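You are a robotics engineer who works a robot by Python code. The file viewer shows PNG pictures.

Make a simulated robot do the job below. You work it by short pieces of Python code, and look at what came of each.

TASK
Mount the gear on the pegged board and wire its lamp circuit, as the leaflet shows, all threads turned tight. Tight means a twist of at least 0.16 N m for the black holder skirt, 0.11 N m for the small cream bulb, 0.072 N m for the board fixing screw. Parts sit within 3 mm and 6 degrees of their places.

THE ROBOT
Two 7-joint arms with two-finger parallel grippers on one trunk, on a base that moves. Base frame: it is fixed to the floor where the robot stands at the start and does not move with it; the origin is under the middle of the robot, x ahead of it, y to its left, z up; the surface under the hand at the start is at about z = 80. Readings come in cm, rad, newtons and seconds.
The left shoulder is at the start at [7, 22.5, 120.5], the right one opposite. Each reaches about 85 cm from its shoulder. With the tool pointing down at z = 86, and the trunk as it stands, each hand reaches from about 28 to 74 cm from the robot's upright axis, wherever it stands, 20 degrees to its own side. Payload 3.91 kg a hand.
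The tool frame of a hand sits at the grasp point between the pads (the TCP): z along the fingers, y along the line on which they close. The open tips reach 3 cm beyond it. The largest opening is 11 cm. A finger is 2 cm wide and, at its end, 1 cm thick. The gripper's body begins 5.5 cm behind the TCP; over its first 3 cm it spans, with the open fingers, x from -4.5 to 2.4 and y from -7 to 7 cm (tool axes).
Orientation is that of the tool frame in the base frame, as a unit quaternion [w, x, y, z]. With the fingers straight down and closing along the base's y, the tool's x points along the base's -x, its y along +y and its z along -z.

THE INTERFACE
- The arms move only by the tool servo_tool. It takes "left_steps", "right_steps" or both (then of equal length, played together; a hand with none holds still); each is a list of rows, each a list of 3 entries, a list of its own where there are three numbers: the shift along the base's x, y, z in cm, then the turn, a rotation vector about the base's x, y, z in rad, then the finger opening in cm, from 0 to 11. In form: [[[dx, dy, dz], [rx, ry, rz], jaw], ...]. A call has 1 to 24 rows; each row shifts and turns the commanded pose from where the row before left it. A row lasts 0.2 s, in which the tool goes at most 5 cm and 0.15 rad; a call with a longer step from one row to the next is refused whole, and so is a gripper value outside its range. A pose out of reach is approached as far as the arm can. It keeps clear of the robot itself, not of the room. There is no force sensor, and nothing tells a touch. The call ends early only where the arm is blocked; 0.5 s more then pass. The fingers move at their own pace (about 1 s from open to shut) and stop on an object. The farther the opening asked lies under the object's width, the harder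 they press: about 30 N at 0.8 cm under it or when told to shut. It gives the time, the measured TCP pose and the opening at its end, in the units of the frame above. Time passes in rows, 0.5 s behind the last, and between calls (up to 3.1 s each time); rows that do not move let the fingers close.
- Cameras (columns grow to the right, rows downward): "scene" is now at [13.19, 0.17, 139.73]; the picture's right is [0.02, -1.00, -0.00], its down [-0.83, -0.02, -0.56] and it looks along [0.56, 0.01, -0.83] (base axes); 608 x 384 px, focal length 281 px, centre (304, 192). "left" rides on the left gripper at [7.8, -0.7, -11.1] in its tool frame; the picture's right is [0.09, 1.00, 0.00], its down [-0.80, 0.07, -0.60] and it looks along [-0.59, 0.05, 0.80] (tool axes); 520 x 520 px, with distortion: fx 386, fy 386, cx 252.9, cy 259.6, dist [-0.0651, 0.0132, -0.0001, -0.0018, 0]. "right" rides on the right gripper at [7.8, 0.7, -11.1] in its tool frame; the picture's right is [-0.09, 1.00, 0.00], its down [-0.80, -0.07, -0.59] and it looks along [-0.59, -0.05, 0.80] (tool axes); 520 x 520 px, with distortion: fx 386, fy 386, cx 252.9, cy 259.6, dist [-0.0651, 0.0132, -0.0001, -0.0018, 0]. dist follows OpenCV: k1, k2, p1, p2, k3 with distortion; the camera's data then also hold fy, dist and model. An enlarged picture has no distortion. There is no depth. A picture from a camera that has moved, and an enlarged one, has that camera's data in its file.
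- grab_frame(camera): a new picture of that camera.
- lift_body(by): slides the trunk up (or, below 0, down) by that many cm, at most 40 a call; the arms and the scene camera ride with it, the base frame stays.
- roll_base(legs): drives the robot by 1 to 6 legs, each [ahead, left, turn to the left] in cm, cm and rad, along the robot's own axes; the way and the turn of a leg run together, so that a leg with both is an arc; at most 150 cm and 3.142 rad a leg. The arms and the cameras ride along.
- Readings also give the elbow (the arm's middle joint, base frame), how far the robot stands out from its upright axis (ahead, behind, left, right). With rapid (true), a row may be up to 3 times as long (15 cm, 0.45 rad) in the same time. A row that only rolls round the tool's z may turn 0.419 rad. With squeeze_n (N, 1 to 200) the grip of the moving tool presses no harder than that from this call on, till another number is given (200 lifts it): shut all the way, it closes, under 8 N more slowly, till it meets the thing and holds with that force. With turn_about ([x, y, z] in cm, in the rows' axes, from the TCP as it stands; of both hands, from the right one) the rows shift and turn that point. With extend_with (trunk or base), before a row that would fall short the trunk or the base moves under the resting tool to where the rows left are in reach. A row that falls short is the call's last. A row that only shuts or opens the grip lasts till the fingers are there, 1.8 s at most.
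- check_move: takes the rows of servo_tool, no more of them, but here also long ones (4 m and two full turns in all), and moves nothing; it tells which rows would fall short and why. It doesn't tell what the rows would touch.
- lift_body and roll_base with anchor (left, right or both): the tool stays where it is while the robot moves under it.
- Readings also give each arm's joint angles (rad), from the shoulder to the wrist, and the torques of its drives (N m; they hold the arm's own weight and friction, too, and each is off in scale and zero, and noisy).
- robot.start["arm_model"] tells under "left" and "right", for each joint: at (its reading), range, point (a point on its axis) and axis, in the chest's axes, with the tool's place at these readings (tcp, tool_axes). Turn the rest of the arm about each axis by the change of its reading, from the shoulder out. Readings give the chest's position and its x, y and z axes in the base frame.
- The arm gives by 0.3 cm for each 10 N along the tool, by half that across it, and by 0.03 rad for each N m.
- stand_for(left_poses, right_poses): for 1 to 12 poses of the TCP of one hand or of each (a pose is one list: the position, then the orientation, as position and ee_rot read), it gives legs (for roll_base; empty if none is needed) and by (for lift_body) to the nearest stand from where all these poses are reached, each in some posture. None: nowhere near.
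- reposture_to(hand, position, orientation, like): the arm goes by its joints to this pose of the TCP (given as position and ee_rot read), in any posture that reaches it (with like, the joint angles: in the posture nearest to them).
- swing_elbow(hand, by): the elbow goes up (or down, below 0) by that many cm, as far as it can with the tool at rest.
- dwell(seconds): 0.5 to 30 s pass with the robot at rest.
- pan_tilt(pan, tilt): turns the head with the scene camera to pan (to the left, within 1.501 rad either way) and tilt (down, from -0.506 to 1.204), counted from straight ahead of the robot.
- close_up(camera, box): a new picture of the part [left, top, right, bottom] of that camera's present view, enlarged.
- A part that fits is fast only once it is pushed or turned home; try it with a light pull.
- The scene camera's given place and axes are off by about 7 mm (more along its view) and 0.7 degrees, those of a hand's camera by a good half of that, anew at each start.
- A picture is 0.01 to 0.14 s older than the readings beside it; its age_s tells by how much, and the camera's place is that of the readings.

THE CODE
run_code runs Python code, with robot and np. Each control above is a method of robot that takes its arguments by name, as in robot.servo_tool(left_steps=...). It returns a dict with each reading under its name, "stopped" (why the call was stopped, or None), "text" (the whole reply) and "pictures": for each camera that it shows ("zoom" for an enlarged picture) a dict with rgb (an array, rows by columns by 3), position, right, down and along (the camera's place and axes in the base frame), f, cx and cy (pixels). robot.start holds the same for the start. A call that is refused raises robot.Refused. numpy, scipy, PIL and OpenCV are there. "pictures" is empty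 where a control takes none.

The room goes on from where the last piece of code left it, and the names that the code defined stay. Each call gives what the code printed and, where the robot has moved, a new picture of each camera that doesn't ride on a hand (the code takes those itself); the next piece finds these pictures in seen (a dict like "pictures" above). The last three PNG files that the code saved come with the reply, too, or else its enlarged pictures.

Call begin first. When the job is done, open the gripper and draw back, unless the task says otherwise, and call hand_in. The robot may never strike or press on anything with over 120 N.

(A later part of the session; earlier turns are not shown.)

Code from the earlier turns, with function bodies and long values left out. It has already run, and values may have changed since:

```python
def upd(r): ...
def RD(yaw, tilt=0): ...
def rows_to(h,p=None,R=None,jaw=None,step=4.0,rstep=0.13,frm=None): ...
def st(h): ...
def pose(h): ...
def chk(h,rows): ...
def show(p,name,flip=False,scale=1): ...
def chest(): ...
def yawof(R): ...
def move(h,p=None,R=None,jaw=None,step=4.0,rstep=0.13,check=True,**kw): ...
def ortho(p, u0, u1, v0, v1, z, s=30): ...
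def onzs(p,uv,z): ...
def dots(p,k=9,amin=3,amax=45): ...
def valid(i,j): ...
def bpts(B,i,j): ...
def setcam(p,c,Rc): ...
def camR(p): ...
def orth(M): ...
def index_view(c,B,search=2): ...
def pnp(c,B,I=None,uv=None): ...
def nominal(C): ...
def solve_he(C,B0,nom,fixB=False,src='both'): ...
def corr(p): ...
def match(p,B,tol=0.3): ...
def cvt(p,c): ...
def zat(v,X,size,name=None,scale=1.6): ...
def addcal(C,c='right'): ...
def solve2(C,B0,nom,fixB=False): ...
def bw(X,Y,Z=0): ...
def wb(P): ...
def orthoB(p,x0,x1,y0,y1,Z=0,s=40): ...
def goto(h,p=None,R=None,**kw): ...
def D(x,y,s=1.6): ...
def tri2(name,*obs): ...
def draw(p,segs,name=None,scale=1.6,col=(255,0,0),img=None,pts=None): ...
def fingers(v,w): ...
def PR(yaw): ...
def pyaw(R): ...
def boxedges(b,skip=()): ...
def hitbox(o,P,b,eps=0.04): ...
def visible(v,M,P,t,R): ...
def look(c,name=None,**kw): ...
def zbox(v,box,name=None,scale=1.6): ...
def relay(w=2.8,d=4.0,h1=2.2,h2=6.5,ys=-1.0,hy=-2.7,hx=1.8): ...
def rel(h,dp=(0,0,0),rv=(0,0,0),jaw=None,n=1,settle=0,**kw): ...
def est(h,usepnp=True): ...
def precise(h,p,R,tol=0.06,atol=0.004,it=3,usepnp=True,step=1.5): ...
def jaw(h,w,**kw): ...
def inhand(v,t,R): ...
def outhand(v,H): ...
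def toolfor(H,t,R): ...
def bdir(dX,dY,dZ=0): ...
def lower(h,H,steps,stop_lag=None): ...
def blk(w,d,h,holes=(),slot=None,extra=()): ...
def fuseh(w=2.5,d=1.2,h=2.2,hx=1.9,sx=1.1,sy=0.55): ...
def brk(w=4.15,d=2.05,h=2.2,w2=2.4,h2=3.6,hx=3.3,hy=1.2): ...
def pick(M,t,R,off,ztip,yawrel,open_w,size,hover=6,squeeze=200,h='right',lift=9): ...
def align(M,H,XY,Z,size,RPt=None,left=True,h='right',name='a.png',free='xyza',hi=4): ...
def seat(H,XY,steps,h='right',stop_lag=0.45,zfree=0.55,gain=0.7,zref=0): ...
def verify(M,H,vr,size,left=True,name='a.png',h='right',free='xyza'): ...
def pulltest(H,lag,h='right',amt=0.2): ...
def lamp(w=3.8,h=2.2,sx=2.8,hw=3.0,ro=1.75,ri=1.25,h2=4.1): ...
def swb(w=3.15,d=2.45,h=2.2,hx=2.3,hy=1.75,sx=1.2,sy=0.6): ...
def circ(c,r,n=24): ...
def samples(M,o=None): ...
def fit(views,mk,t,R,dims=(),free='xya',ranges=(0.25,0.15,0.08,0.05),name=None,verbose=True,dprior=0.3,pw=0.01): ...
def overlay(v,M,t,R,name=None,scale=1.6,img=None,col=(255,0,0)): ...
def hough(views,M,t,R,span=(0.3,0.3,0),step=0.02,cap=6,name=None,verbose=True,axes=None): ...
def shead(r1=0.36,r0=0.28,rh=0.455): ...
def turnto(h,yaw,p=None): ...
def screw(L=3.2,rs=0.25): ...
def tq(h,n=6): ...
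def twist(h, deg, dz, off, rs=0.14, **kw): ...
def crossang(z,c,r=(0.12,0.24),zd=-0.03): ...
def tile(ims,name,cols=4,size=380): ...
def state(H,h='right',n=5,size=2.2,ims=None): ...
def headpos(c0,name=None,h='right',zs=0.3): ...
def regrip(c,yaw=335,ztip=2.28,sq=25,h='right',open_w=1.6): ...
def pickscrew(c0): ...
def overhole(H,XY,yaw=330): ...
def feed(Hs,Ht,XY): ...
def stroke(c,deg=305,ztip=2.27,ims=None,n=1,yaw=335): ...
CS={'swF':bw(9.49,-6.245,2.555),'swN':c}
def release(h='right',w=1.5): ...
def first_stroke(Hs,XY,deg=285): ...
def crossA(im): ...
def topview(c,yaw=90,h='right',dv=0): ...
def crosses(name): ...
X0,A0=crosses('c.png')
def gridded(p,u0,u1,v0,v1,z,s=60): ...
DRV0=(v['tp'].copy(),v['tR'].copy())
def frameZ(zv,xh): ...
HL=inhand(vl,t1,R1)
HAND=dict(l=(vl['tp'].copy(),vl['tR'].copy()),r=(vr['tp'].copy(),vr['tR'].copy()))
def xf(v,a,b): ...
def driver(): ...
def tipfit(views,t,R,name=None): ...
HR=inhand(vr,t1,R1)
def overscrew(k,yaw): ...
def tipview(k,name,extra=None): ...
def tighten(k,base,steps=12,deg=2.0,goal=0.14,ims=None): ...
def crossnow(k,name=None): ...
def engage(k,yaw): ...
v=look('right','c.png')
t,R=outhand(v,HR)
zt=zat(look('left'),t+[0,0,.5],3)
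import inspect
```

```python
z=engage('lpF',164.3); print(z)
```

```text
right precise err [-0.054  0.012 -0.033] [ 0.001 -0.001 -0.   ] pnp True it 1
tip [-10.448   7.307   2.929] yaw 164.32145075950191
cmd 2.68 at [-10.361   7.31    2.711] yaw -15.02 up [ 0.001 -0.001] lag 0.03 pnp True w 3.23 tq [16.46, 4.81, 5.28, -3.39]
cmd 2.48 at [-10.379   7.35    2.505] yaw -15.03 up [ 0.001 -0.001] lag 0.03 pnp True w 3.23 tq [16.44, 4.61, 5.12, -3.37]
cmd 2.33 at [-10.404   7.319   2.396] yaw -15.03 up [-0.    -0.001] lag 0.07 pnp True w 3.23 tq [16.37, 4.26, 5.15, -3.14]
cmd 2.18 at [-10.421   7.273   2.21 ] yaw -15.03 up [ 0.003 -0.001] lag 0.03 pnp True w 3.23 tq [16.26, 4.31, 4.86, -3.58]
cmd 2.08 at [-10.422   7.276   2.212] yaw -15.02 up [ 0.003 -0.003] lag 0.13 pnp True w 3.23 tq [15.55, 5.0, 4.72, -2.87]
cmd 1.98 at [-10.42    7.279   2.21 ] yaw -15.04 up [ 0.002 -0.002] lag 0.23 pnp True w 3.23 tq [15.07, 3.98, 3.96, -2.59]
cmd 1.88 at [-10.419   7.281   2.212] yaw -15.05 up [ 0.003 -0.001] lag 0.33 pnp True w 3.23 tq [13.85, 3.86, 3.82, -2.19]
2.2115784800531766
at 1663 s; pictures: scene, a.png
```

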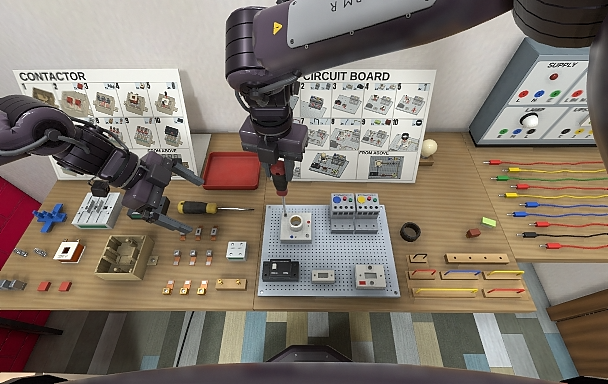

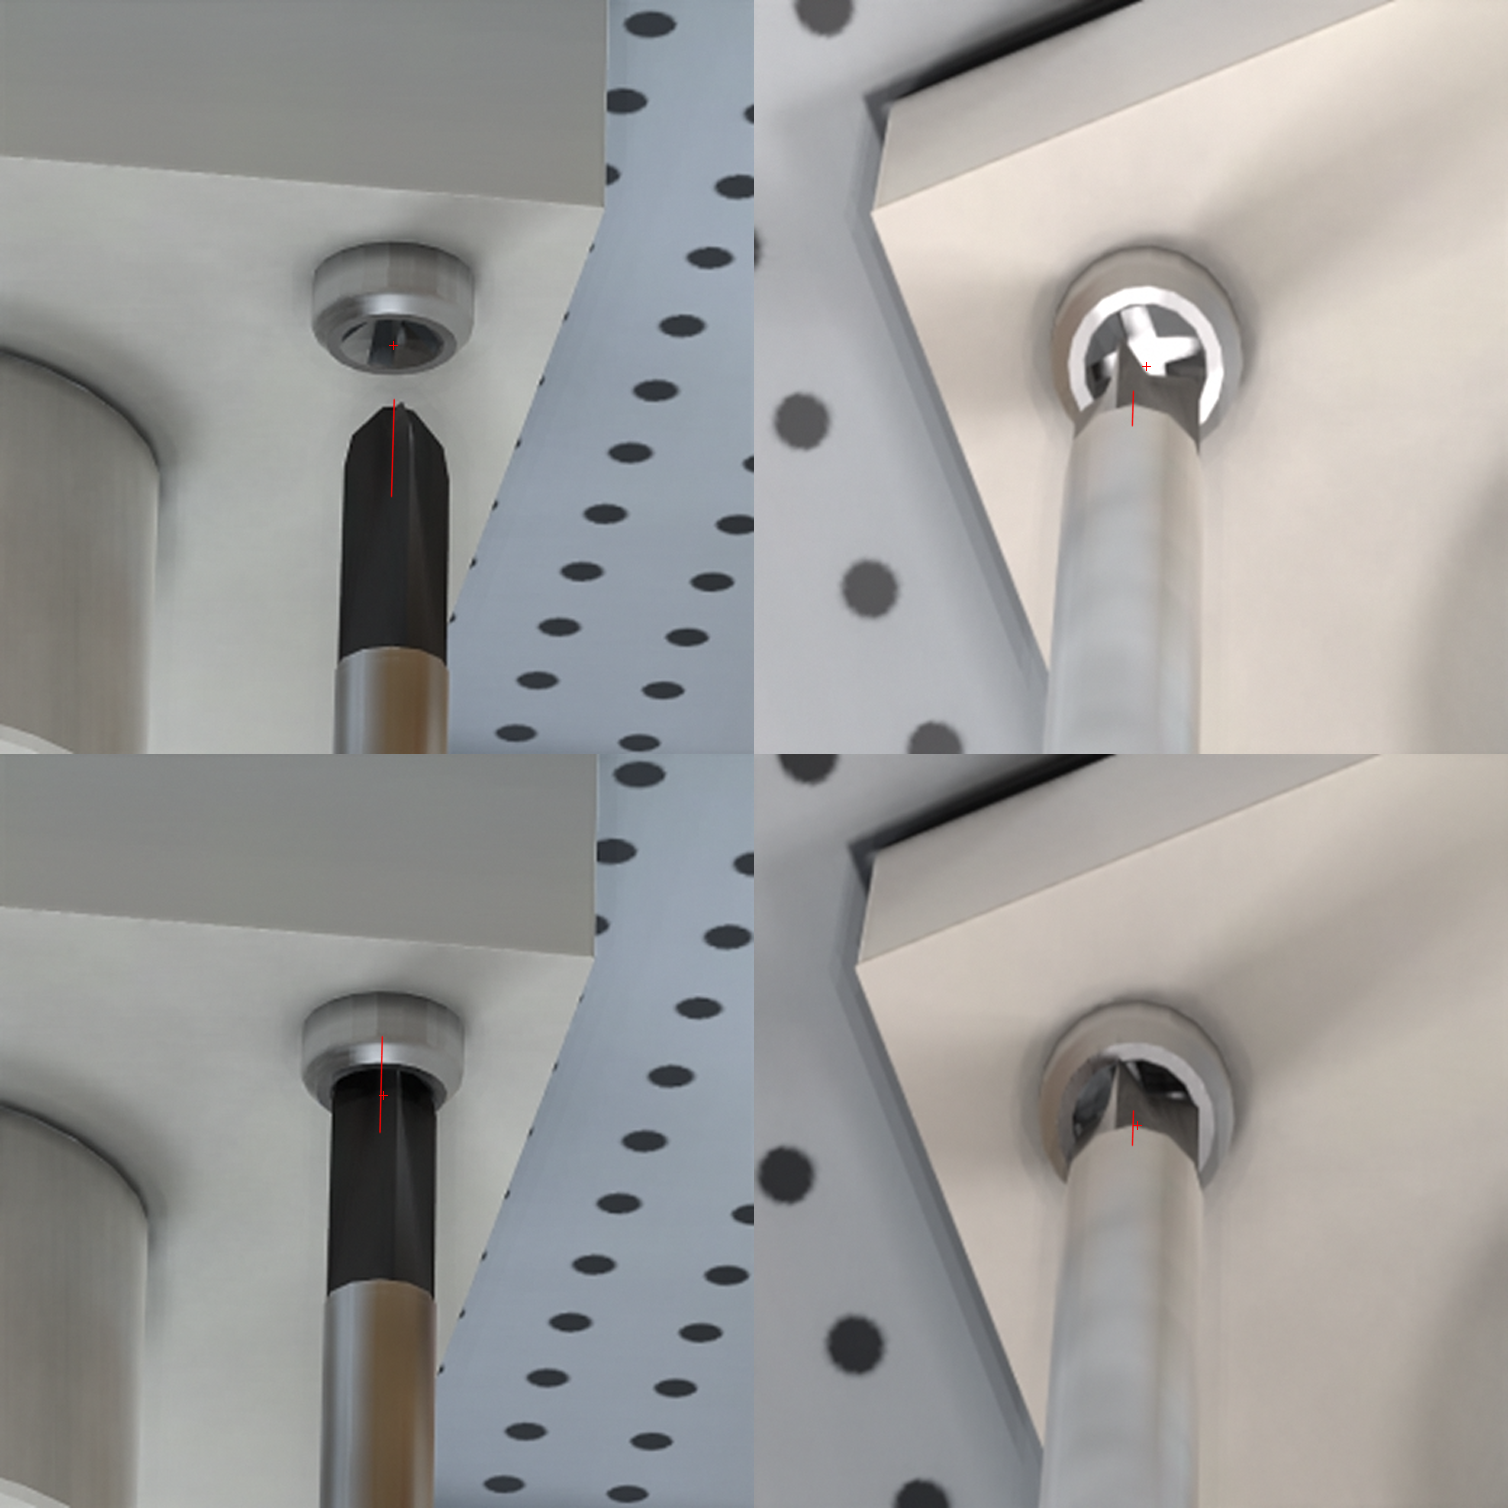

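```python
lower('right',HR,[0.12]); tighten('lpF',-0.02,steps=12,deg=5,goal=0.11)
```

```text
cmd 2.09 at [-10.418   7.283   2.208] yaw -15.04 up [ 0.003 -0.   ] lag 0.12 pnp True w 3.23 tq [13.36, 3.42, 3.43, -1.87]
yaw 159.14 tip [-10.424   7.292   2.206] tq now 0.13 rest 0.037 w 3.23
yaw 154.1 tip [-10.421   7.305   2.207] tq now 0.11 rest 0.055 w 3.23
yaw 149.04 tip [-10.428   7.308   2.209] tq now 0.11 rest 0.043 w 3.23
yaw 143.93 tip [-10.436   7.311   2.199] tq now 0.17 rest 0.055 w 3.23
yaw 139.34 tip [-10.442   7.317   2.208] tq now 0.11 rest 0.068 w 3.23
yaw 134.13 tip [-10.441   7.328   2.208] tq now 0.14 rest 0.062 w 3.23
yaw 129.23 tip [-10.443   7.336   2.213] tq now 0.16 rest 0.09 w 3.23
yaw 124.14 tip [-10.451   7.34    2.215] tq now 0.16 rest 0.055 w 3.23
yaw 119.15 tip [-10.463   7.346   2.211] tq now 0.16 rest 0.095 w 3.23
yaw 114.33 tip [-10.462   7.355   2.21 ] tq now 0.21 rest 0.087 w 3.23
yaw 109.51 tip [-10.467   7.361   2.205] tq now 0.22 rest 0.115 w 3.23
at 1704 s; pictures: scene
```

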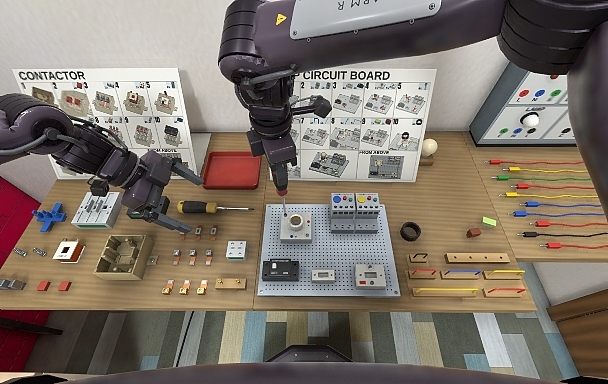

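```python
tighten('lpF',-0.02,steps=1,deg=4,goal=0.11)
rel('right',[0,0,1.5],n=4)
rel('right',[0,0,1.5],n=2)
im=crossnow('lpF'); show(im,'a.png'); st('right')
```

```text
yaw 105.03 tip [-10.469   7.371   2.207] tq now 0.23 rest 0.05 w 3.23
lpF cross 30 was 85
right t 1710.6 p [ 58.42  47.72 105.84] z [-0.001 -0.002 -1.   ] yaw 105.1 w 3.23 q [ 1.97 -0.06 -2.    1.36 -1.21  0.48  1.16] tq [16.35, 3.45, 6.04, -2.47, 0.03, 0.13, -0.09]
at 1711 s; pictures: scene, a.png
```

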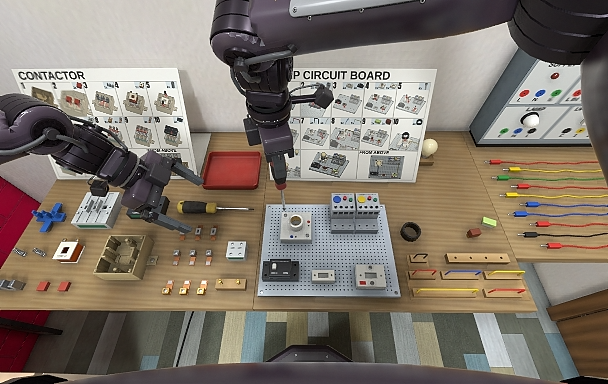

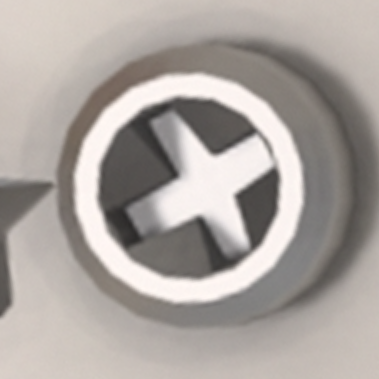

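```python
np.set_printoptions(precision=3,suppress=True)
print(HAND); print(DRV0); print(HL); print(HR)
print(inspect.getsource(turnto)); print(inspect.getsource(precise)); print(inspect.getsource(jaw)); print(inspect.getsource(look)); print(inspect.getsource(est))
print(RD(-80,86.3))
```

```text
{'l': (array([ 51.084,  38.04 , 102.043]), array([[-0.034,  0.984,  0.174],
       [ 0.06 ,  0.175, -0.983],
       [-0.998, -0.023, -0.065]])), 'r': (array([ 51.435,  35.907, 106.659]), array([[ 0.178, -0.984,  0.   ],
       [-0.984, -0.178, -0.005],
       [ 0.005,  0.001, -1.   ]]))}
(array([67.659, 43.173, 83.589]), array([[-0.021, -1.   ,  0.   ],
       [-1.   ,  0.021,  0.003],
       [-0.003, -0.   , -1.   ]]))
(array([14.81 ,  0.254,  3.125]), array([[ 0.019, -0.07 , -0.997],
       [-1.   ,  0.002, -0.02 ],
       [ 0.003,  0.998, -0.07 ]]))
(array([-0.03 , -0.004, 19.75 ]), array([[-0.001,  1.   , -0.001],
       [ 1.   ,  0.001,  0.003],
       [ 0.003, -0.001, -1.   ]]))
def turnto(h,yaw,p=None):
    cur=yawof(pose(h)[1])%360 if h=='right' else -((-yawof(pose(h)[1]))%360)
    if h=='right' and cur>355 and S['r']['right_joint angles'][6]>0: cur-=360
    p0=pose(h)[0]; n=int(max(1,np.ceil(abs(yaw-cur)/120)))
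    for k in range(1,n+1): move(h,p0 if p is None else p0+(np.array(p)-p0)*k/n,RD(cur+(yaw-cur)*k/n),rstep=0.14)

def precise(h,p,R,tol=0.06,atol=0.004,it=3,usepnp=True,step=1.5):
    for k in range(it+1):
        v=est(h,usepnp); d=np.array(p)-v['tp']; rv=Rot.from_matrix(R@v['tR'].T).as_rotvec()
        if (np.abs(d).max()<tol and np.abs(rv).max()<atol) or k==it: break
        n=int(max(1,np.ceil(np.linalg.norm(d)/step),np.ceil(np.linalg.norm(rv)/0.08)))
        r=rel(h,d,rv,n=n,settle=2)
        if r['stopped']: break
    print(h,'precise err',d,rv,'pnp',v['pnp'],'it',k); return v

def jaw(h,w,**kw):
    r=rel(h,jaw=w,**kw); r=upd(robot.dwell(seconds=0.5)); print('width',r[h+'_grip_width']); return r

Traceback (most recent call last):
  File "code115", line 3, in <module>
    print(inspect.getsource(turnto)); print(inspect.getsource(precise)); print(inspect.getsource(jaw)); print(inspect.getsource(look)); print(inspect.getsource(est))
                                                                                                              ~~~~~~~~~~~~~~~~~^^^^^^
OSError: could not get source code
at 1711 s; pictures: none, as the robot has not moved
```

```python
move('right',[58.4,47.7,108.5],None,step=2)
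move('right',[51.44,35.91,108.5],HAND['r'][1],step=3)
move('right',HAND['r'][0],HAND['r'][1],step=1)
st('right')
pl,Rl=HAND['l']; pre=pl-7*Rl[:,2]
print(pre)
print(chk('left',rows_to('left',[51,58,103],RD(-85,60),7.5,4,0.13)[:24]))
```

```text
right t 1713.5 p [ 51.4   35.85 106.54] z [-0.    -0.004 -1.   ] yaw 100.1 w 3.23 q [ 2.05  0.39 -1.96  1.94 -1.23  0.34  1.34] tq [14.33, 1.63, 6.81, -1.36, 0.15, 0.07, -0.07]
[ 49.868  44.919 102.495]
every row is in reach
at 1713 s; pictures: scene
```

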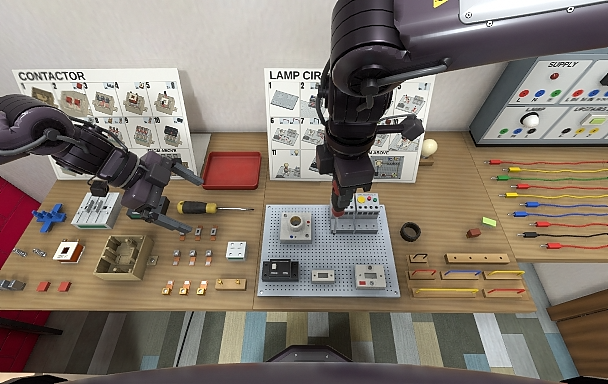

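```python
move('left',[51,58,103],RD(-85,60),jaw=7.5)
move('left',pl-12*Rl[:,2],Rl,step=3); st('left')
move('left',pre,Rl,step=2); st('left')
vl=look('left',verbose=False); vr=look('right',verbose=False)
t,R=outhand(vr,HR); print('tip',t,R[:,2], 'pnp',vl['pnp'],vr['pnp'])
tl=pl+Rl@HL[0]; print('tip by left grip',tl, (Rl@HL[1])[:,2])
show(np.hstack([draw(vl,[[t,t+R[:,2]*20]],scale=1.4),draw(vr,[[t,t+R[:,2]*20]],scale=1.4)]),'a.png')
```

```text
left t 1716.1 p [ 49.17  49.86 102.87] z [ 0.177 -0.982 -0.06 ] yaw -79.7 w 7.5 q [ 1.09  1.25 -1.87  2.04  0.21  0.61  0.97] tq [9.52, 3.86, 7.53, 4.49, 1.6, 0.67, 0.03]
left t 1717.0 p [ 49.81  44.89 102.39] z [ 0.176 -0.982 -0.071] yaw -79.8 w 7.5 q [ 1.06  1.11 -1.83  2.02  0.21  0.49  0.97] tq [10.27, 3.8, 7.92, 5.13, 1.54, 0.37, -0.06]
tip [51.43  35.823 86.794] [-0.001  0.001  1.   ] pnp False True
tip by left grip [51.376 35.897 87.06 ] [0.002 0.006 1.   ]
at 1717 s; pictures: scene, a.png
```

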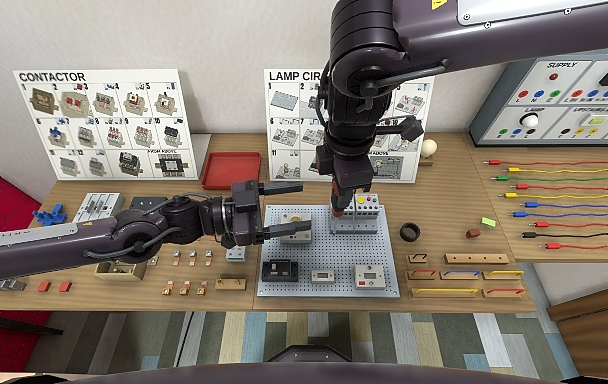

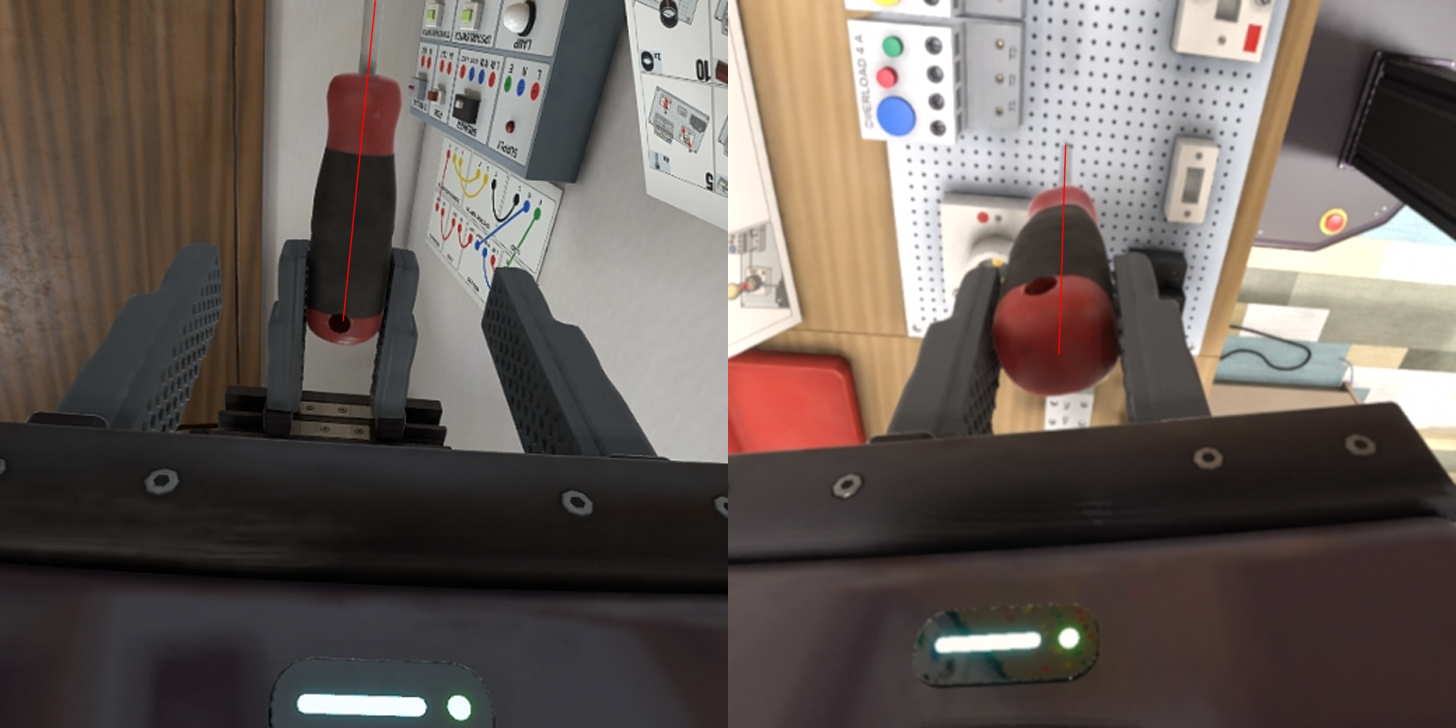

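```python
move('left',pl+[0.05,-0.05,-0.15],Rl,step=1.2); st('left')
vl=look('left',verbose=False); vr=look('right',verbose=False)
t,R=outhand(vr,HR); print('tip',t,R[:,2], 'pnp',vl['pnp'],vr['pnp'])
show(np.hstack([draw(vl,[[t,t+R[:,2]*20]],scale=1.4),draw(vr,[[t,t+R[:,2]*20]],scale=1.4)]),'a.png')
```

```text
left t 1718.7 p [ 51.16  37.94 101.9 ] z [ 0.174 -0.982 -0.069] yaw -79.9 w 7.5 q [ 1.06  0.89 -1.82  1.94  0.23  0.34  1.  ] tq [12.01, 2.09, 7.99, 4.61, 1.68, 0.52, 0.08]
tip [51.434 35.795 86.799] [-0.001  0.001  1.   ] pnp False True
at 1719 s; pictures: scene, a.png
```

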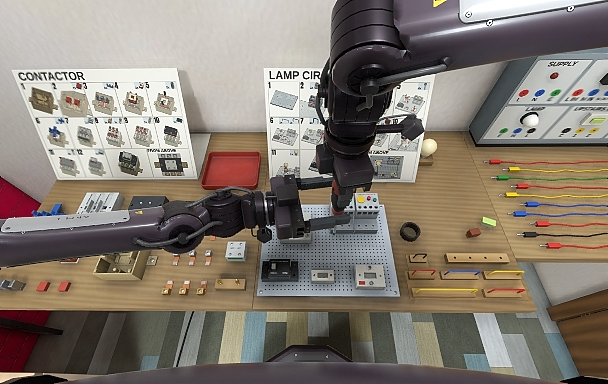

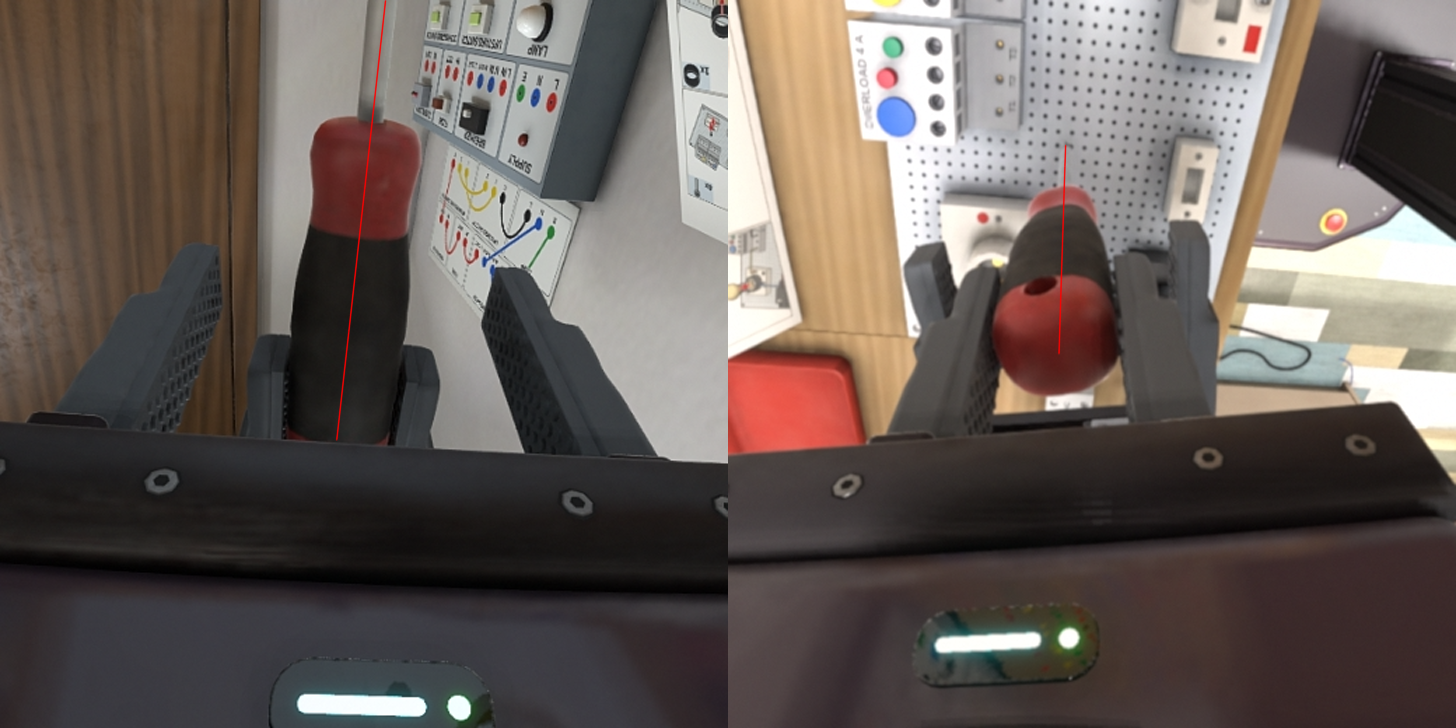

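```python
jaw('left',0.0,squeeze_n=200); st('left'); st('right')
vl=look('left',verbose=False); vr=look('right',verbose=False)
t,R=outhand(vr,HR); HL2=inhand(vl,t,R); print(HL2)
show(np.hstack([draw(vl,[[t,t+R[:,2]*20]],scale=1.4),draw(vr,[[t,t+R[:,2]*20]],scale=1.4)]),'a.png')
```

```text
width 3.24
left t 1720.4 p [ 51.13  38.   101.92] z [ 0.173 -0.983 -0.056] yaw -79.9 w 3.24 q [ 1.06  0.89 -1.82  1.94  0.24  0.35  1.01] tq [12.89, 3.09, 8.26, 3.89, 1.63, -0.09, 0.05]
right t 1720.4 p [ 51.37  35.89 106.55] z [ 0.001 -0.01  -1.   ] yaw 100.0 w 3.23 q [ 2.05  0.38 -1.96  1.93 -1.24  0.33  1.34] tq [14.32, 0.59, 7.55, -0.68, 0.25, 0.61, -0.02]
(array([14.968,  0.433,  3.226]), array([[ 0.03 , -0.066, -0.997],
       [-1.   , -0.001, -0.03 ],
       [ 0.001,  0.998, -0.066]]))
at 1720 s; pictures: scene, a.png
```

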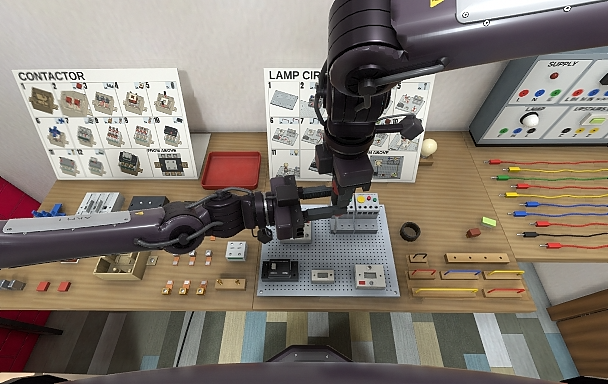

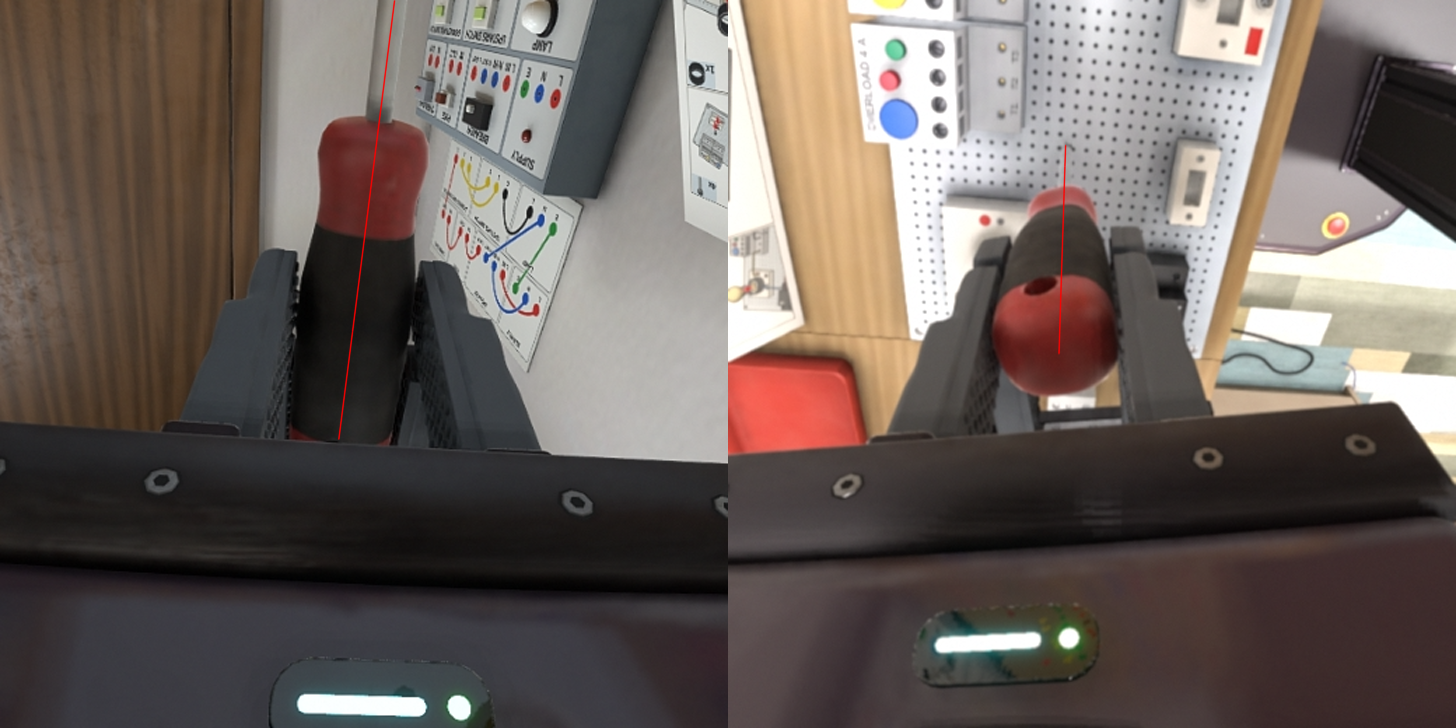

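```python
jaw('right',6.5)
p=pose('right')[0]
move('right',[p[0],p[1],113],None,step=2)
move('right',[51,25,113],RD(95),step=4)
move('right',[50,8,106],RD(90),step=4)
st('left'); st('right')
vl=look('left',verbose=False); t,R=outhand(vl,HL2)
show(draw(vl,[[t,t+R[:,2]*20]],scale=1.4),'a.png')
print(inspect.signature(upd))
```

```text
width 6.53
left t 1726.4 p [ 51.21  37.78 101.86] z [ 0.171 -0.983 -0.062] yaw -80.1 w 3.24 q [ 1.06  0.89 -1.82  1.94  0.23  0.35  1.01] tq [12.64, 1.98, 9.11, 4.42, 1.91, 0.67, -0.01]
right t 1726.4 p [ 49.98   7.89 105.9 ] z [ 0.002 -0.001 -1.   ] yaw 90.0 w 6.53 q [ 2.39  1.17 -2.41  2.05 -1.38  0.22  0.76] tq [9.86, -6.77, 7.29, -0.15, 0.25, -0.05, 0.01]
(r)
at 1726 s; pictures: scene, a.png
```

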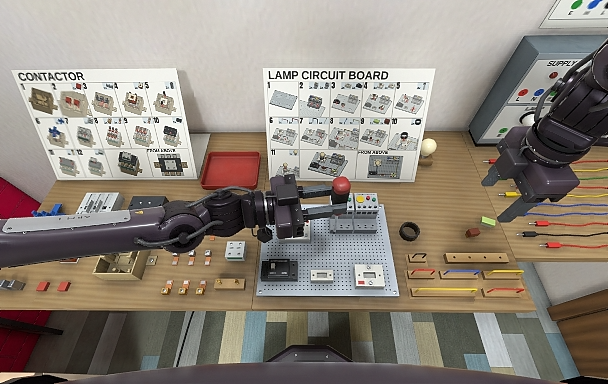

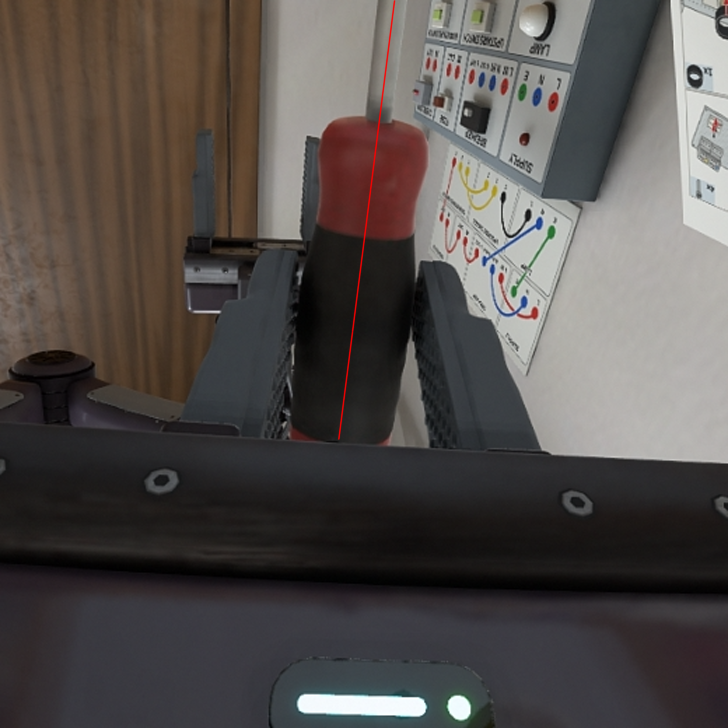

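```python
move('left',[51.2,38,104.5],None,step=2)
move('left',[51,40,105],RD(-85,45))
move('left',[51,42,104],RD(-90)); st('left')
import types
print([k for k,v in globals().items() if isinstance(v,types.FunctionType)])
print(chest())
```

```text
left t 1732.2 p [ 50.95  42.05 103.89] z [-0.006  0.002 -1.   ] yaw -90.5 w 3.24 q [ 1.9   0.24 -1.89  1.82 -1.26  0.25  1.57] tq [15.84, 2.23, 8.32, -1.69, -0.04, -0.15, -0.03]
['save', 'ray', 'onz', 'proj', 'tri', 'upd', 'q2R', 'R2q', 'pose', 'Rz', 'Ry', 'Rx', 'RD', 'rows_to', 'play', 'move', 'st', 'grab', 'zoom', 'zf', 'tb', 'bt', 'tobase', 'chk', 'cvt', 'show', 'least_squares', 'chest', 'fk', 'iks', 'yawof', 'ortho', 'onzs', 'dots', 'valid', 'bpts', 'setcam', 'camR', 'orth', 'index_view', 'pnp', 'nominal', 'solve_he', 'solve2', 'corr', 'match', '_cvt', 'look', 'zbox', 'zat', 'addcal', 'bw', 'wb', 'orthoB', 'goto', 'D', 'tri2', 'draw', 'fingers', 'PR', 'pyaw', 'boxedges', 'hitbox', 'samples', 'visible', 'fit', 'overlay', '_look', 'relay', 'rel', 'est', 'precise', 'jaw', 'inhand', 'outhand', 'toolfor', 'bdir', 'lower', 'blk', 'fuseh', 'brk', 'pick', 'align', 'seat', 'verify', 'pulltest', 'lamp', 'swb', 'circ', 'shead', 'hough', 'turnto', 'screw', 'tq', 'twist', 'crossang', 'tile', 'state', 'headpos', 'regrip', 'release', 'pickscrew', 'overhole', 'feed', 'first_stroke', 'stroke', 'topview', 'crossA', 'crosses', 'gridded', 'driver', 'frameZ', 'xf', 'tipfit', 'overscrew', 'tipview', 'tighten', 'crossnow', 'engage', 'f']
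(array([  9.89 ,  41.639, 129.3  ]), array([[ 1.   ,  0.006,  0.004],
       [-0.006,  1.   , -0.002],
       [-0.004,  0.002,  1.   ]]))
at 1732 s; pictures: scene
```

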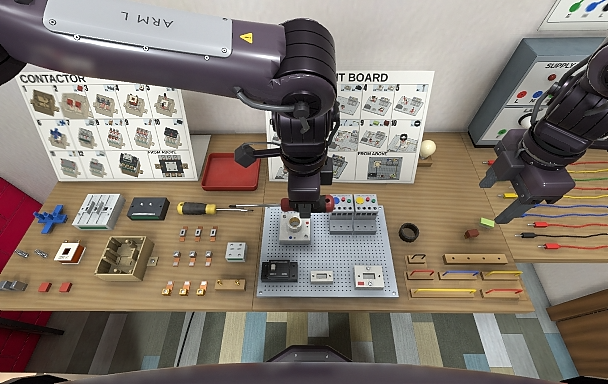

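```python
r=upd(robot.roll_base(legs=[[4.8,2,0]])); print(r['stopped'])
r=upd(robot.lift_body(by=-5)); print(r['stopped'],chest()[0])
st('left'); st('right')
turnto('left',-269,[58,45,99]); st('left')
```

```text
None
None [ 14.763  43.7   124.3  ]
left t 1735.0 p [55.84 44.19 98.94] z [-0.004  0.001 -1.   ] yaw -90.5 w 3.24 q [ 1.9   0.24 -1.89  1.82 -1.26  0.25  1.57] tq [15.93, 1.51, 7.98, -1.67, 0.05, -0.09, -0.06]
right t 1735.0 p [ 54.84   9.89 100.98] z [ 0.  0. -1.] yaw 90.2 w 6.53 q [ 2.39  1.16 -2.43  2.05 -1.36  0.22  0.77] tq [10.28, -6.35, 6.65, -0.81, 0.24, -0.07, -0.08]
left t 1741.5 p [58.01 44.91 98.96] z [-0.002 -0.003 -1.   ] yaw 91.0 w 3.21 q [ 2.25  0.08 -2.3   1.84 -0.76  0.49 -1.41] tq [15.85, 3.41, 4.82, -3.9, -0.07, -0.01, -0.05]
at 1741 s; pictures: scene
```

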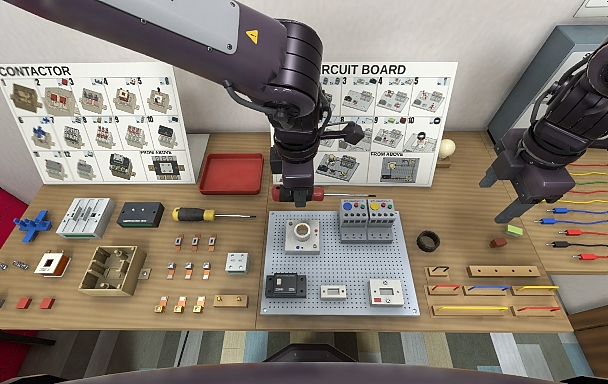

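```python
move('left',[66.2,43,97.5],RD(89.5),step=3)
move('left',[67.5,43.15,89],RD(89.2),step=2)
v=precise('left',[67.62,43.17,85.0],RD(89.2),it=2,tol=0.08,atol=0.008)
t,R=outhand(v,HL2); print(t,R[:,2]); st('left')
vl=look('left',verbose=False); show(draw(vl,[[t,t+R[:,2]*20]],scale=1.6),'a.png')
```

```text
left precise err [-0.029 -0.065  0.006] [-0.001 -0.002  0.005] pnp True it 2
[66.929 28.281 81.753] [0.049 0.997 0.067]
left t 1745.7 p [67.6  43.23 85.03] z [-0.004  0.001 -1.   ] yaw 89.0 w 3.21 q [ 1.68 -0.05 -2.26  1.17 -0.95  0.35 -1.86] tq [19.24, 1.06, 6.37, -2.3, -0.03, -0.19, 0.05]
at 1746 s; pictures: scene, a.png
```

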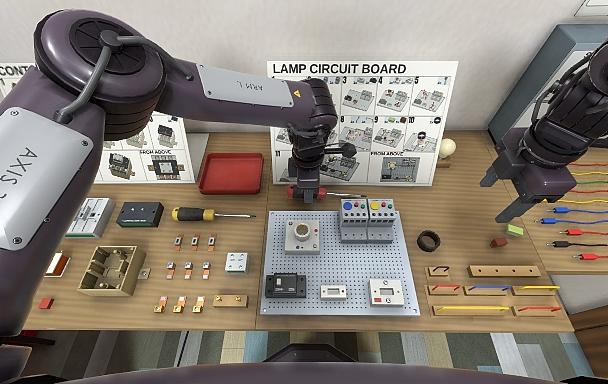

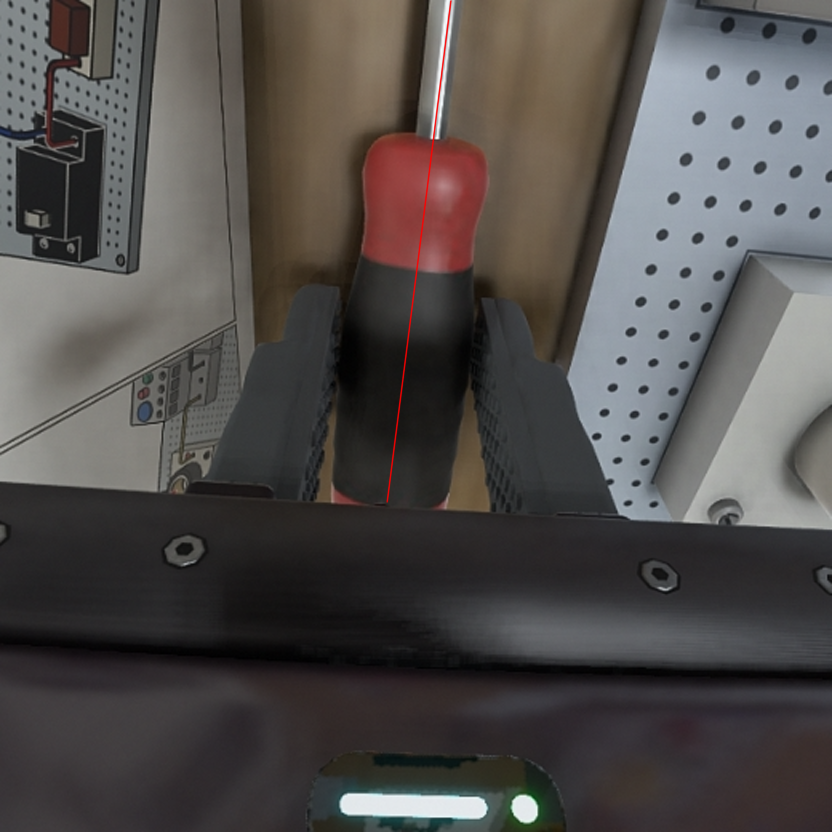

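```python
rel('left',rv=[0,0,0.015],settle=1)
v=lower('left',(np.array([0,0,2.24]),np.eye(3)),[0.5,0.3,0.2,0.15,0.15,0.1],stop_lag=0.12); st('left')
```

```text
cmd 0.87 at [-6.178 16.445  0.857] yaw 180.45 up [-0.003  0.006] lag -0.01 pnp True w 3.21 tq [18.91, 0.56, 5.83, -3.03]
cmd 0.57 at [-6.193 16.462  0.646] yaw 180.52 up [-0.004  0.005] lag 0.07 pnp False w 3.21 tq [19.58, 1.31, 6.5, -1.63]
cmd 0.37 at [-6.163 16.42   0.439] yaw 180.51 up [-0.005  0.005] lag 0.07 pnp False w 3.21 tq [19.38, 0.55, 6.34, -2.11]
cmd 0.22 at [-6.234 16.457  0.257] yaw 180.47 up [-0.005  0.003] lag 0.04 pnp False w 3.21 tq [19.17, 1.23, 6.87, -2.73]
cmd 0.07 at [-6.284 16.422  0.196] yaw 180.59 up [-0.002  0.002] lag 0.12 pnp False w 3.21 tq [18.22, 0.24, 5.5, -2.43]
left t 1749.6 p [67.63 43.28 83.77] z [-0.002  0.001 -1.   ] yaw 89.9 w 3.21 q [ 1.64 -0.04 -2.23  1.14 -0.97  0.32 -1.87] tq [18.22, 0.24, 5.5, -2.43, -0.27, 0.17, 0.05]
at 1750 s; pictures: scene
```

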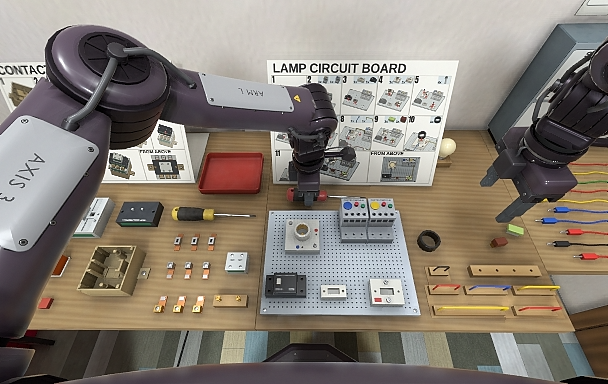

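```python
jaw('left',3.8); upd(robot.dwell(seconds=1)); a=look('left',verbose=False)
jaw('left',4.7); upd(robot.dwell(seconds=2)); b=look('left',verbose=False)
show(np.hstack([draw(a,[],scale=1.4),draw(b,[],scale=1.4)]),'a.png')
```

```text
width 3.83
width 4.72
at 1755 s; pictures: scene, a.png
```

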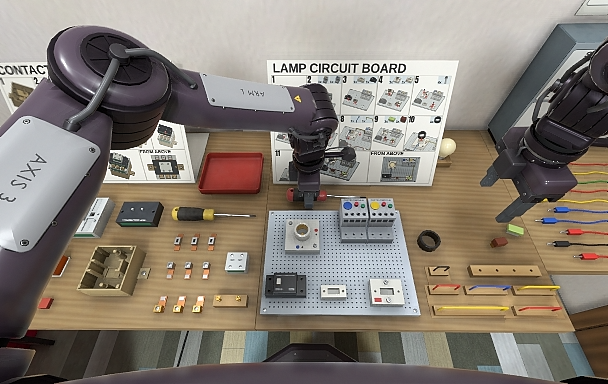

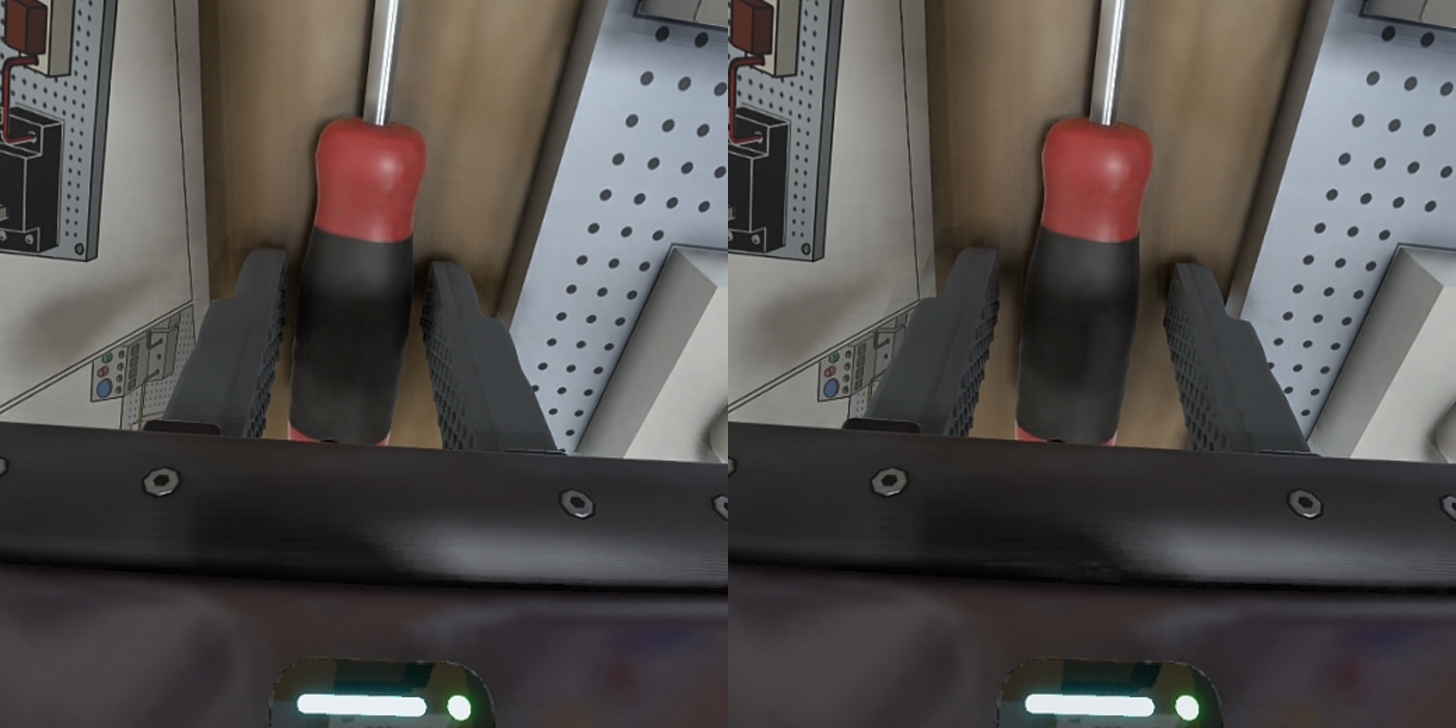

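```python
move('left',[67.6,43.25,89],None,step=1.5)
move('left',[65,44,98],None,step=3)
vl=look('left',verbose=False); show(draw(vl,[],scale=1.6),'a.png')
move('left',[58,47,100],None,step=3)
turnto('left',-90,[54,60,100])
r=upd(robot.lift_body(by=4)); 
c=chest()[0]; print(c)
r=upd(robot.roll_base(legs=[[8.5-c[0],36-c[1],0]])); print(r['stopped'],chest())
st('left'); st('right')
```

```text
[ 14.743  43.695 127.79 ]
None (array([  8.422,  35.913, 127.78 ]), array([[ 1.   ,  0.007,  0.003],
       [-0.007,  1.   , -0.002],
       [-0.003,  0.002,  1.   ]]))
left t 1767.6 p [ 47.85  52.13 104.08] z [ 0.003  0.    -1.   ] yaw -90.1 w 4.72 q [ 2.06  0.76 -2.04  2.15 -1.28  0.22  1.35] tq [13.22, -0.73, 7.46, -1.18, 0.06, 0.02, -0.02]
right t 1767.6 p [ 48.67   2.23 104.97] z [ 0.001  0.002 -1.   ] yaw 90.0 w 6.53 q [ 2.4   1.16 -2.43  2.05 -1.37  0.23  0.77] tq [10.12, -6.35, 7.23, -0.69, 0.23, 0.1, 0.02]
at 1768 s; pictures: scene, a.png
```

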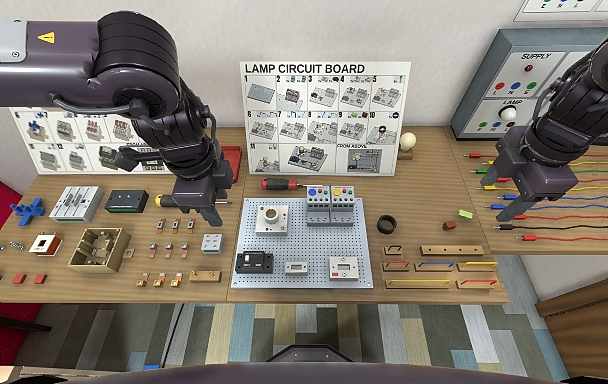

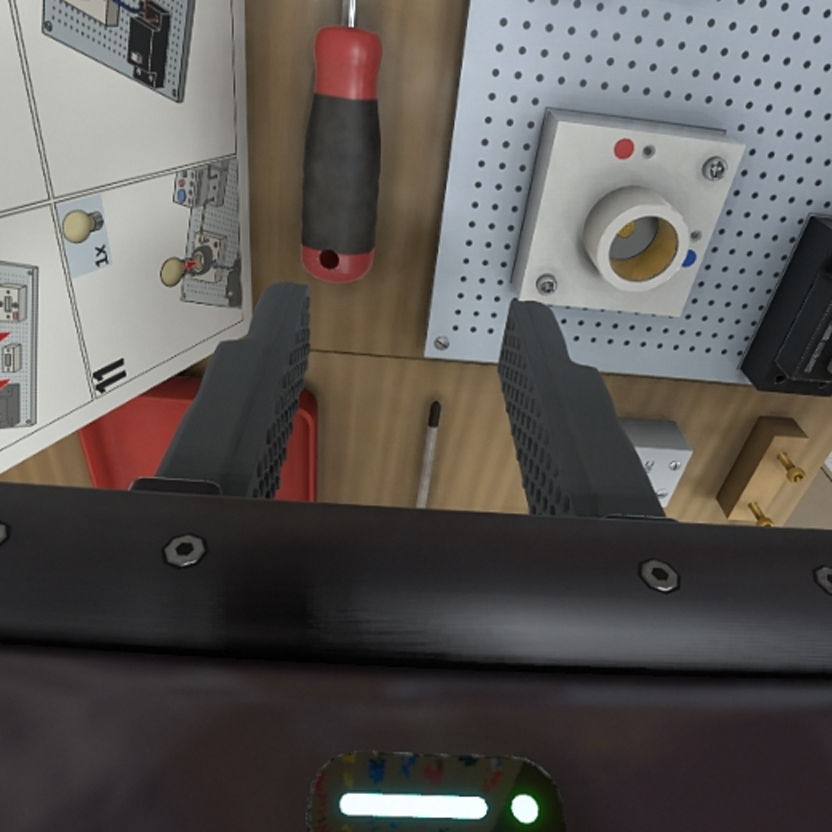

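```python
jaw('right',11)
W={}
move('right',[46,8,97],RD(90)); upd(robot.dwell(seconds=0.5)); W['a']=look('right')
turnto('right',0,[45,12,95]); upd(robot.dwell(seconds=0.5)); W['b']=look('right')
move('right',[45,-1,95],RD(0)); upd(robot.dwell(seconds=0.5)); W['c']=look('right')
show(draw(W['a'],[],scale=1.6),'a.png'); show(draw(W['b'],[],scale=1.6),'b.png'); show(draw(W['c'],[],scale=1.6),'c.png')
```

```text
width 10.94
pnp n 56 rms 0.08 d [ 0.086  0.064  0.016  0.001 -0.001 -0.001]
right tool [45.954  8.046 97.028] yaw 90.09 z [ 0.004  0.001 -1.   ] w 10.94
pnp n 95 rms 0.1 d [ 0.045 -0.005  0.017  0.    -0.     0.001]
right tool [45.135 12.072 95.013] yaw 0.12 z [-0.    -0.003 -1.   ] w 10.94
right tool [45.03  -1.079 94.964] yaw 0.25 z [ 0.001 -0.001 -1.   ] w 10.94
at 1777 s; pictures: scene, a.png, b.png, c.png
```

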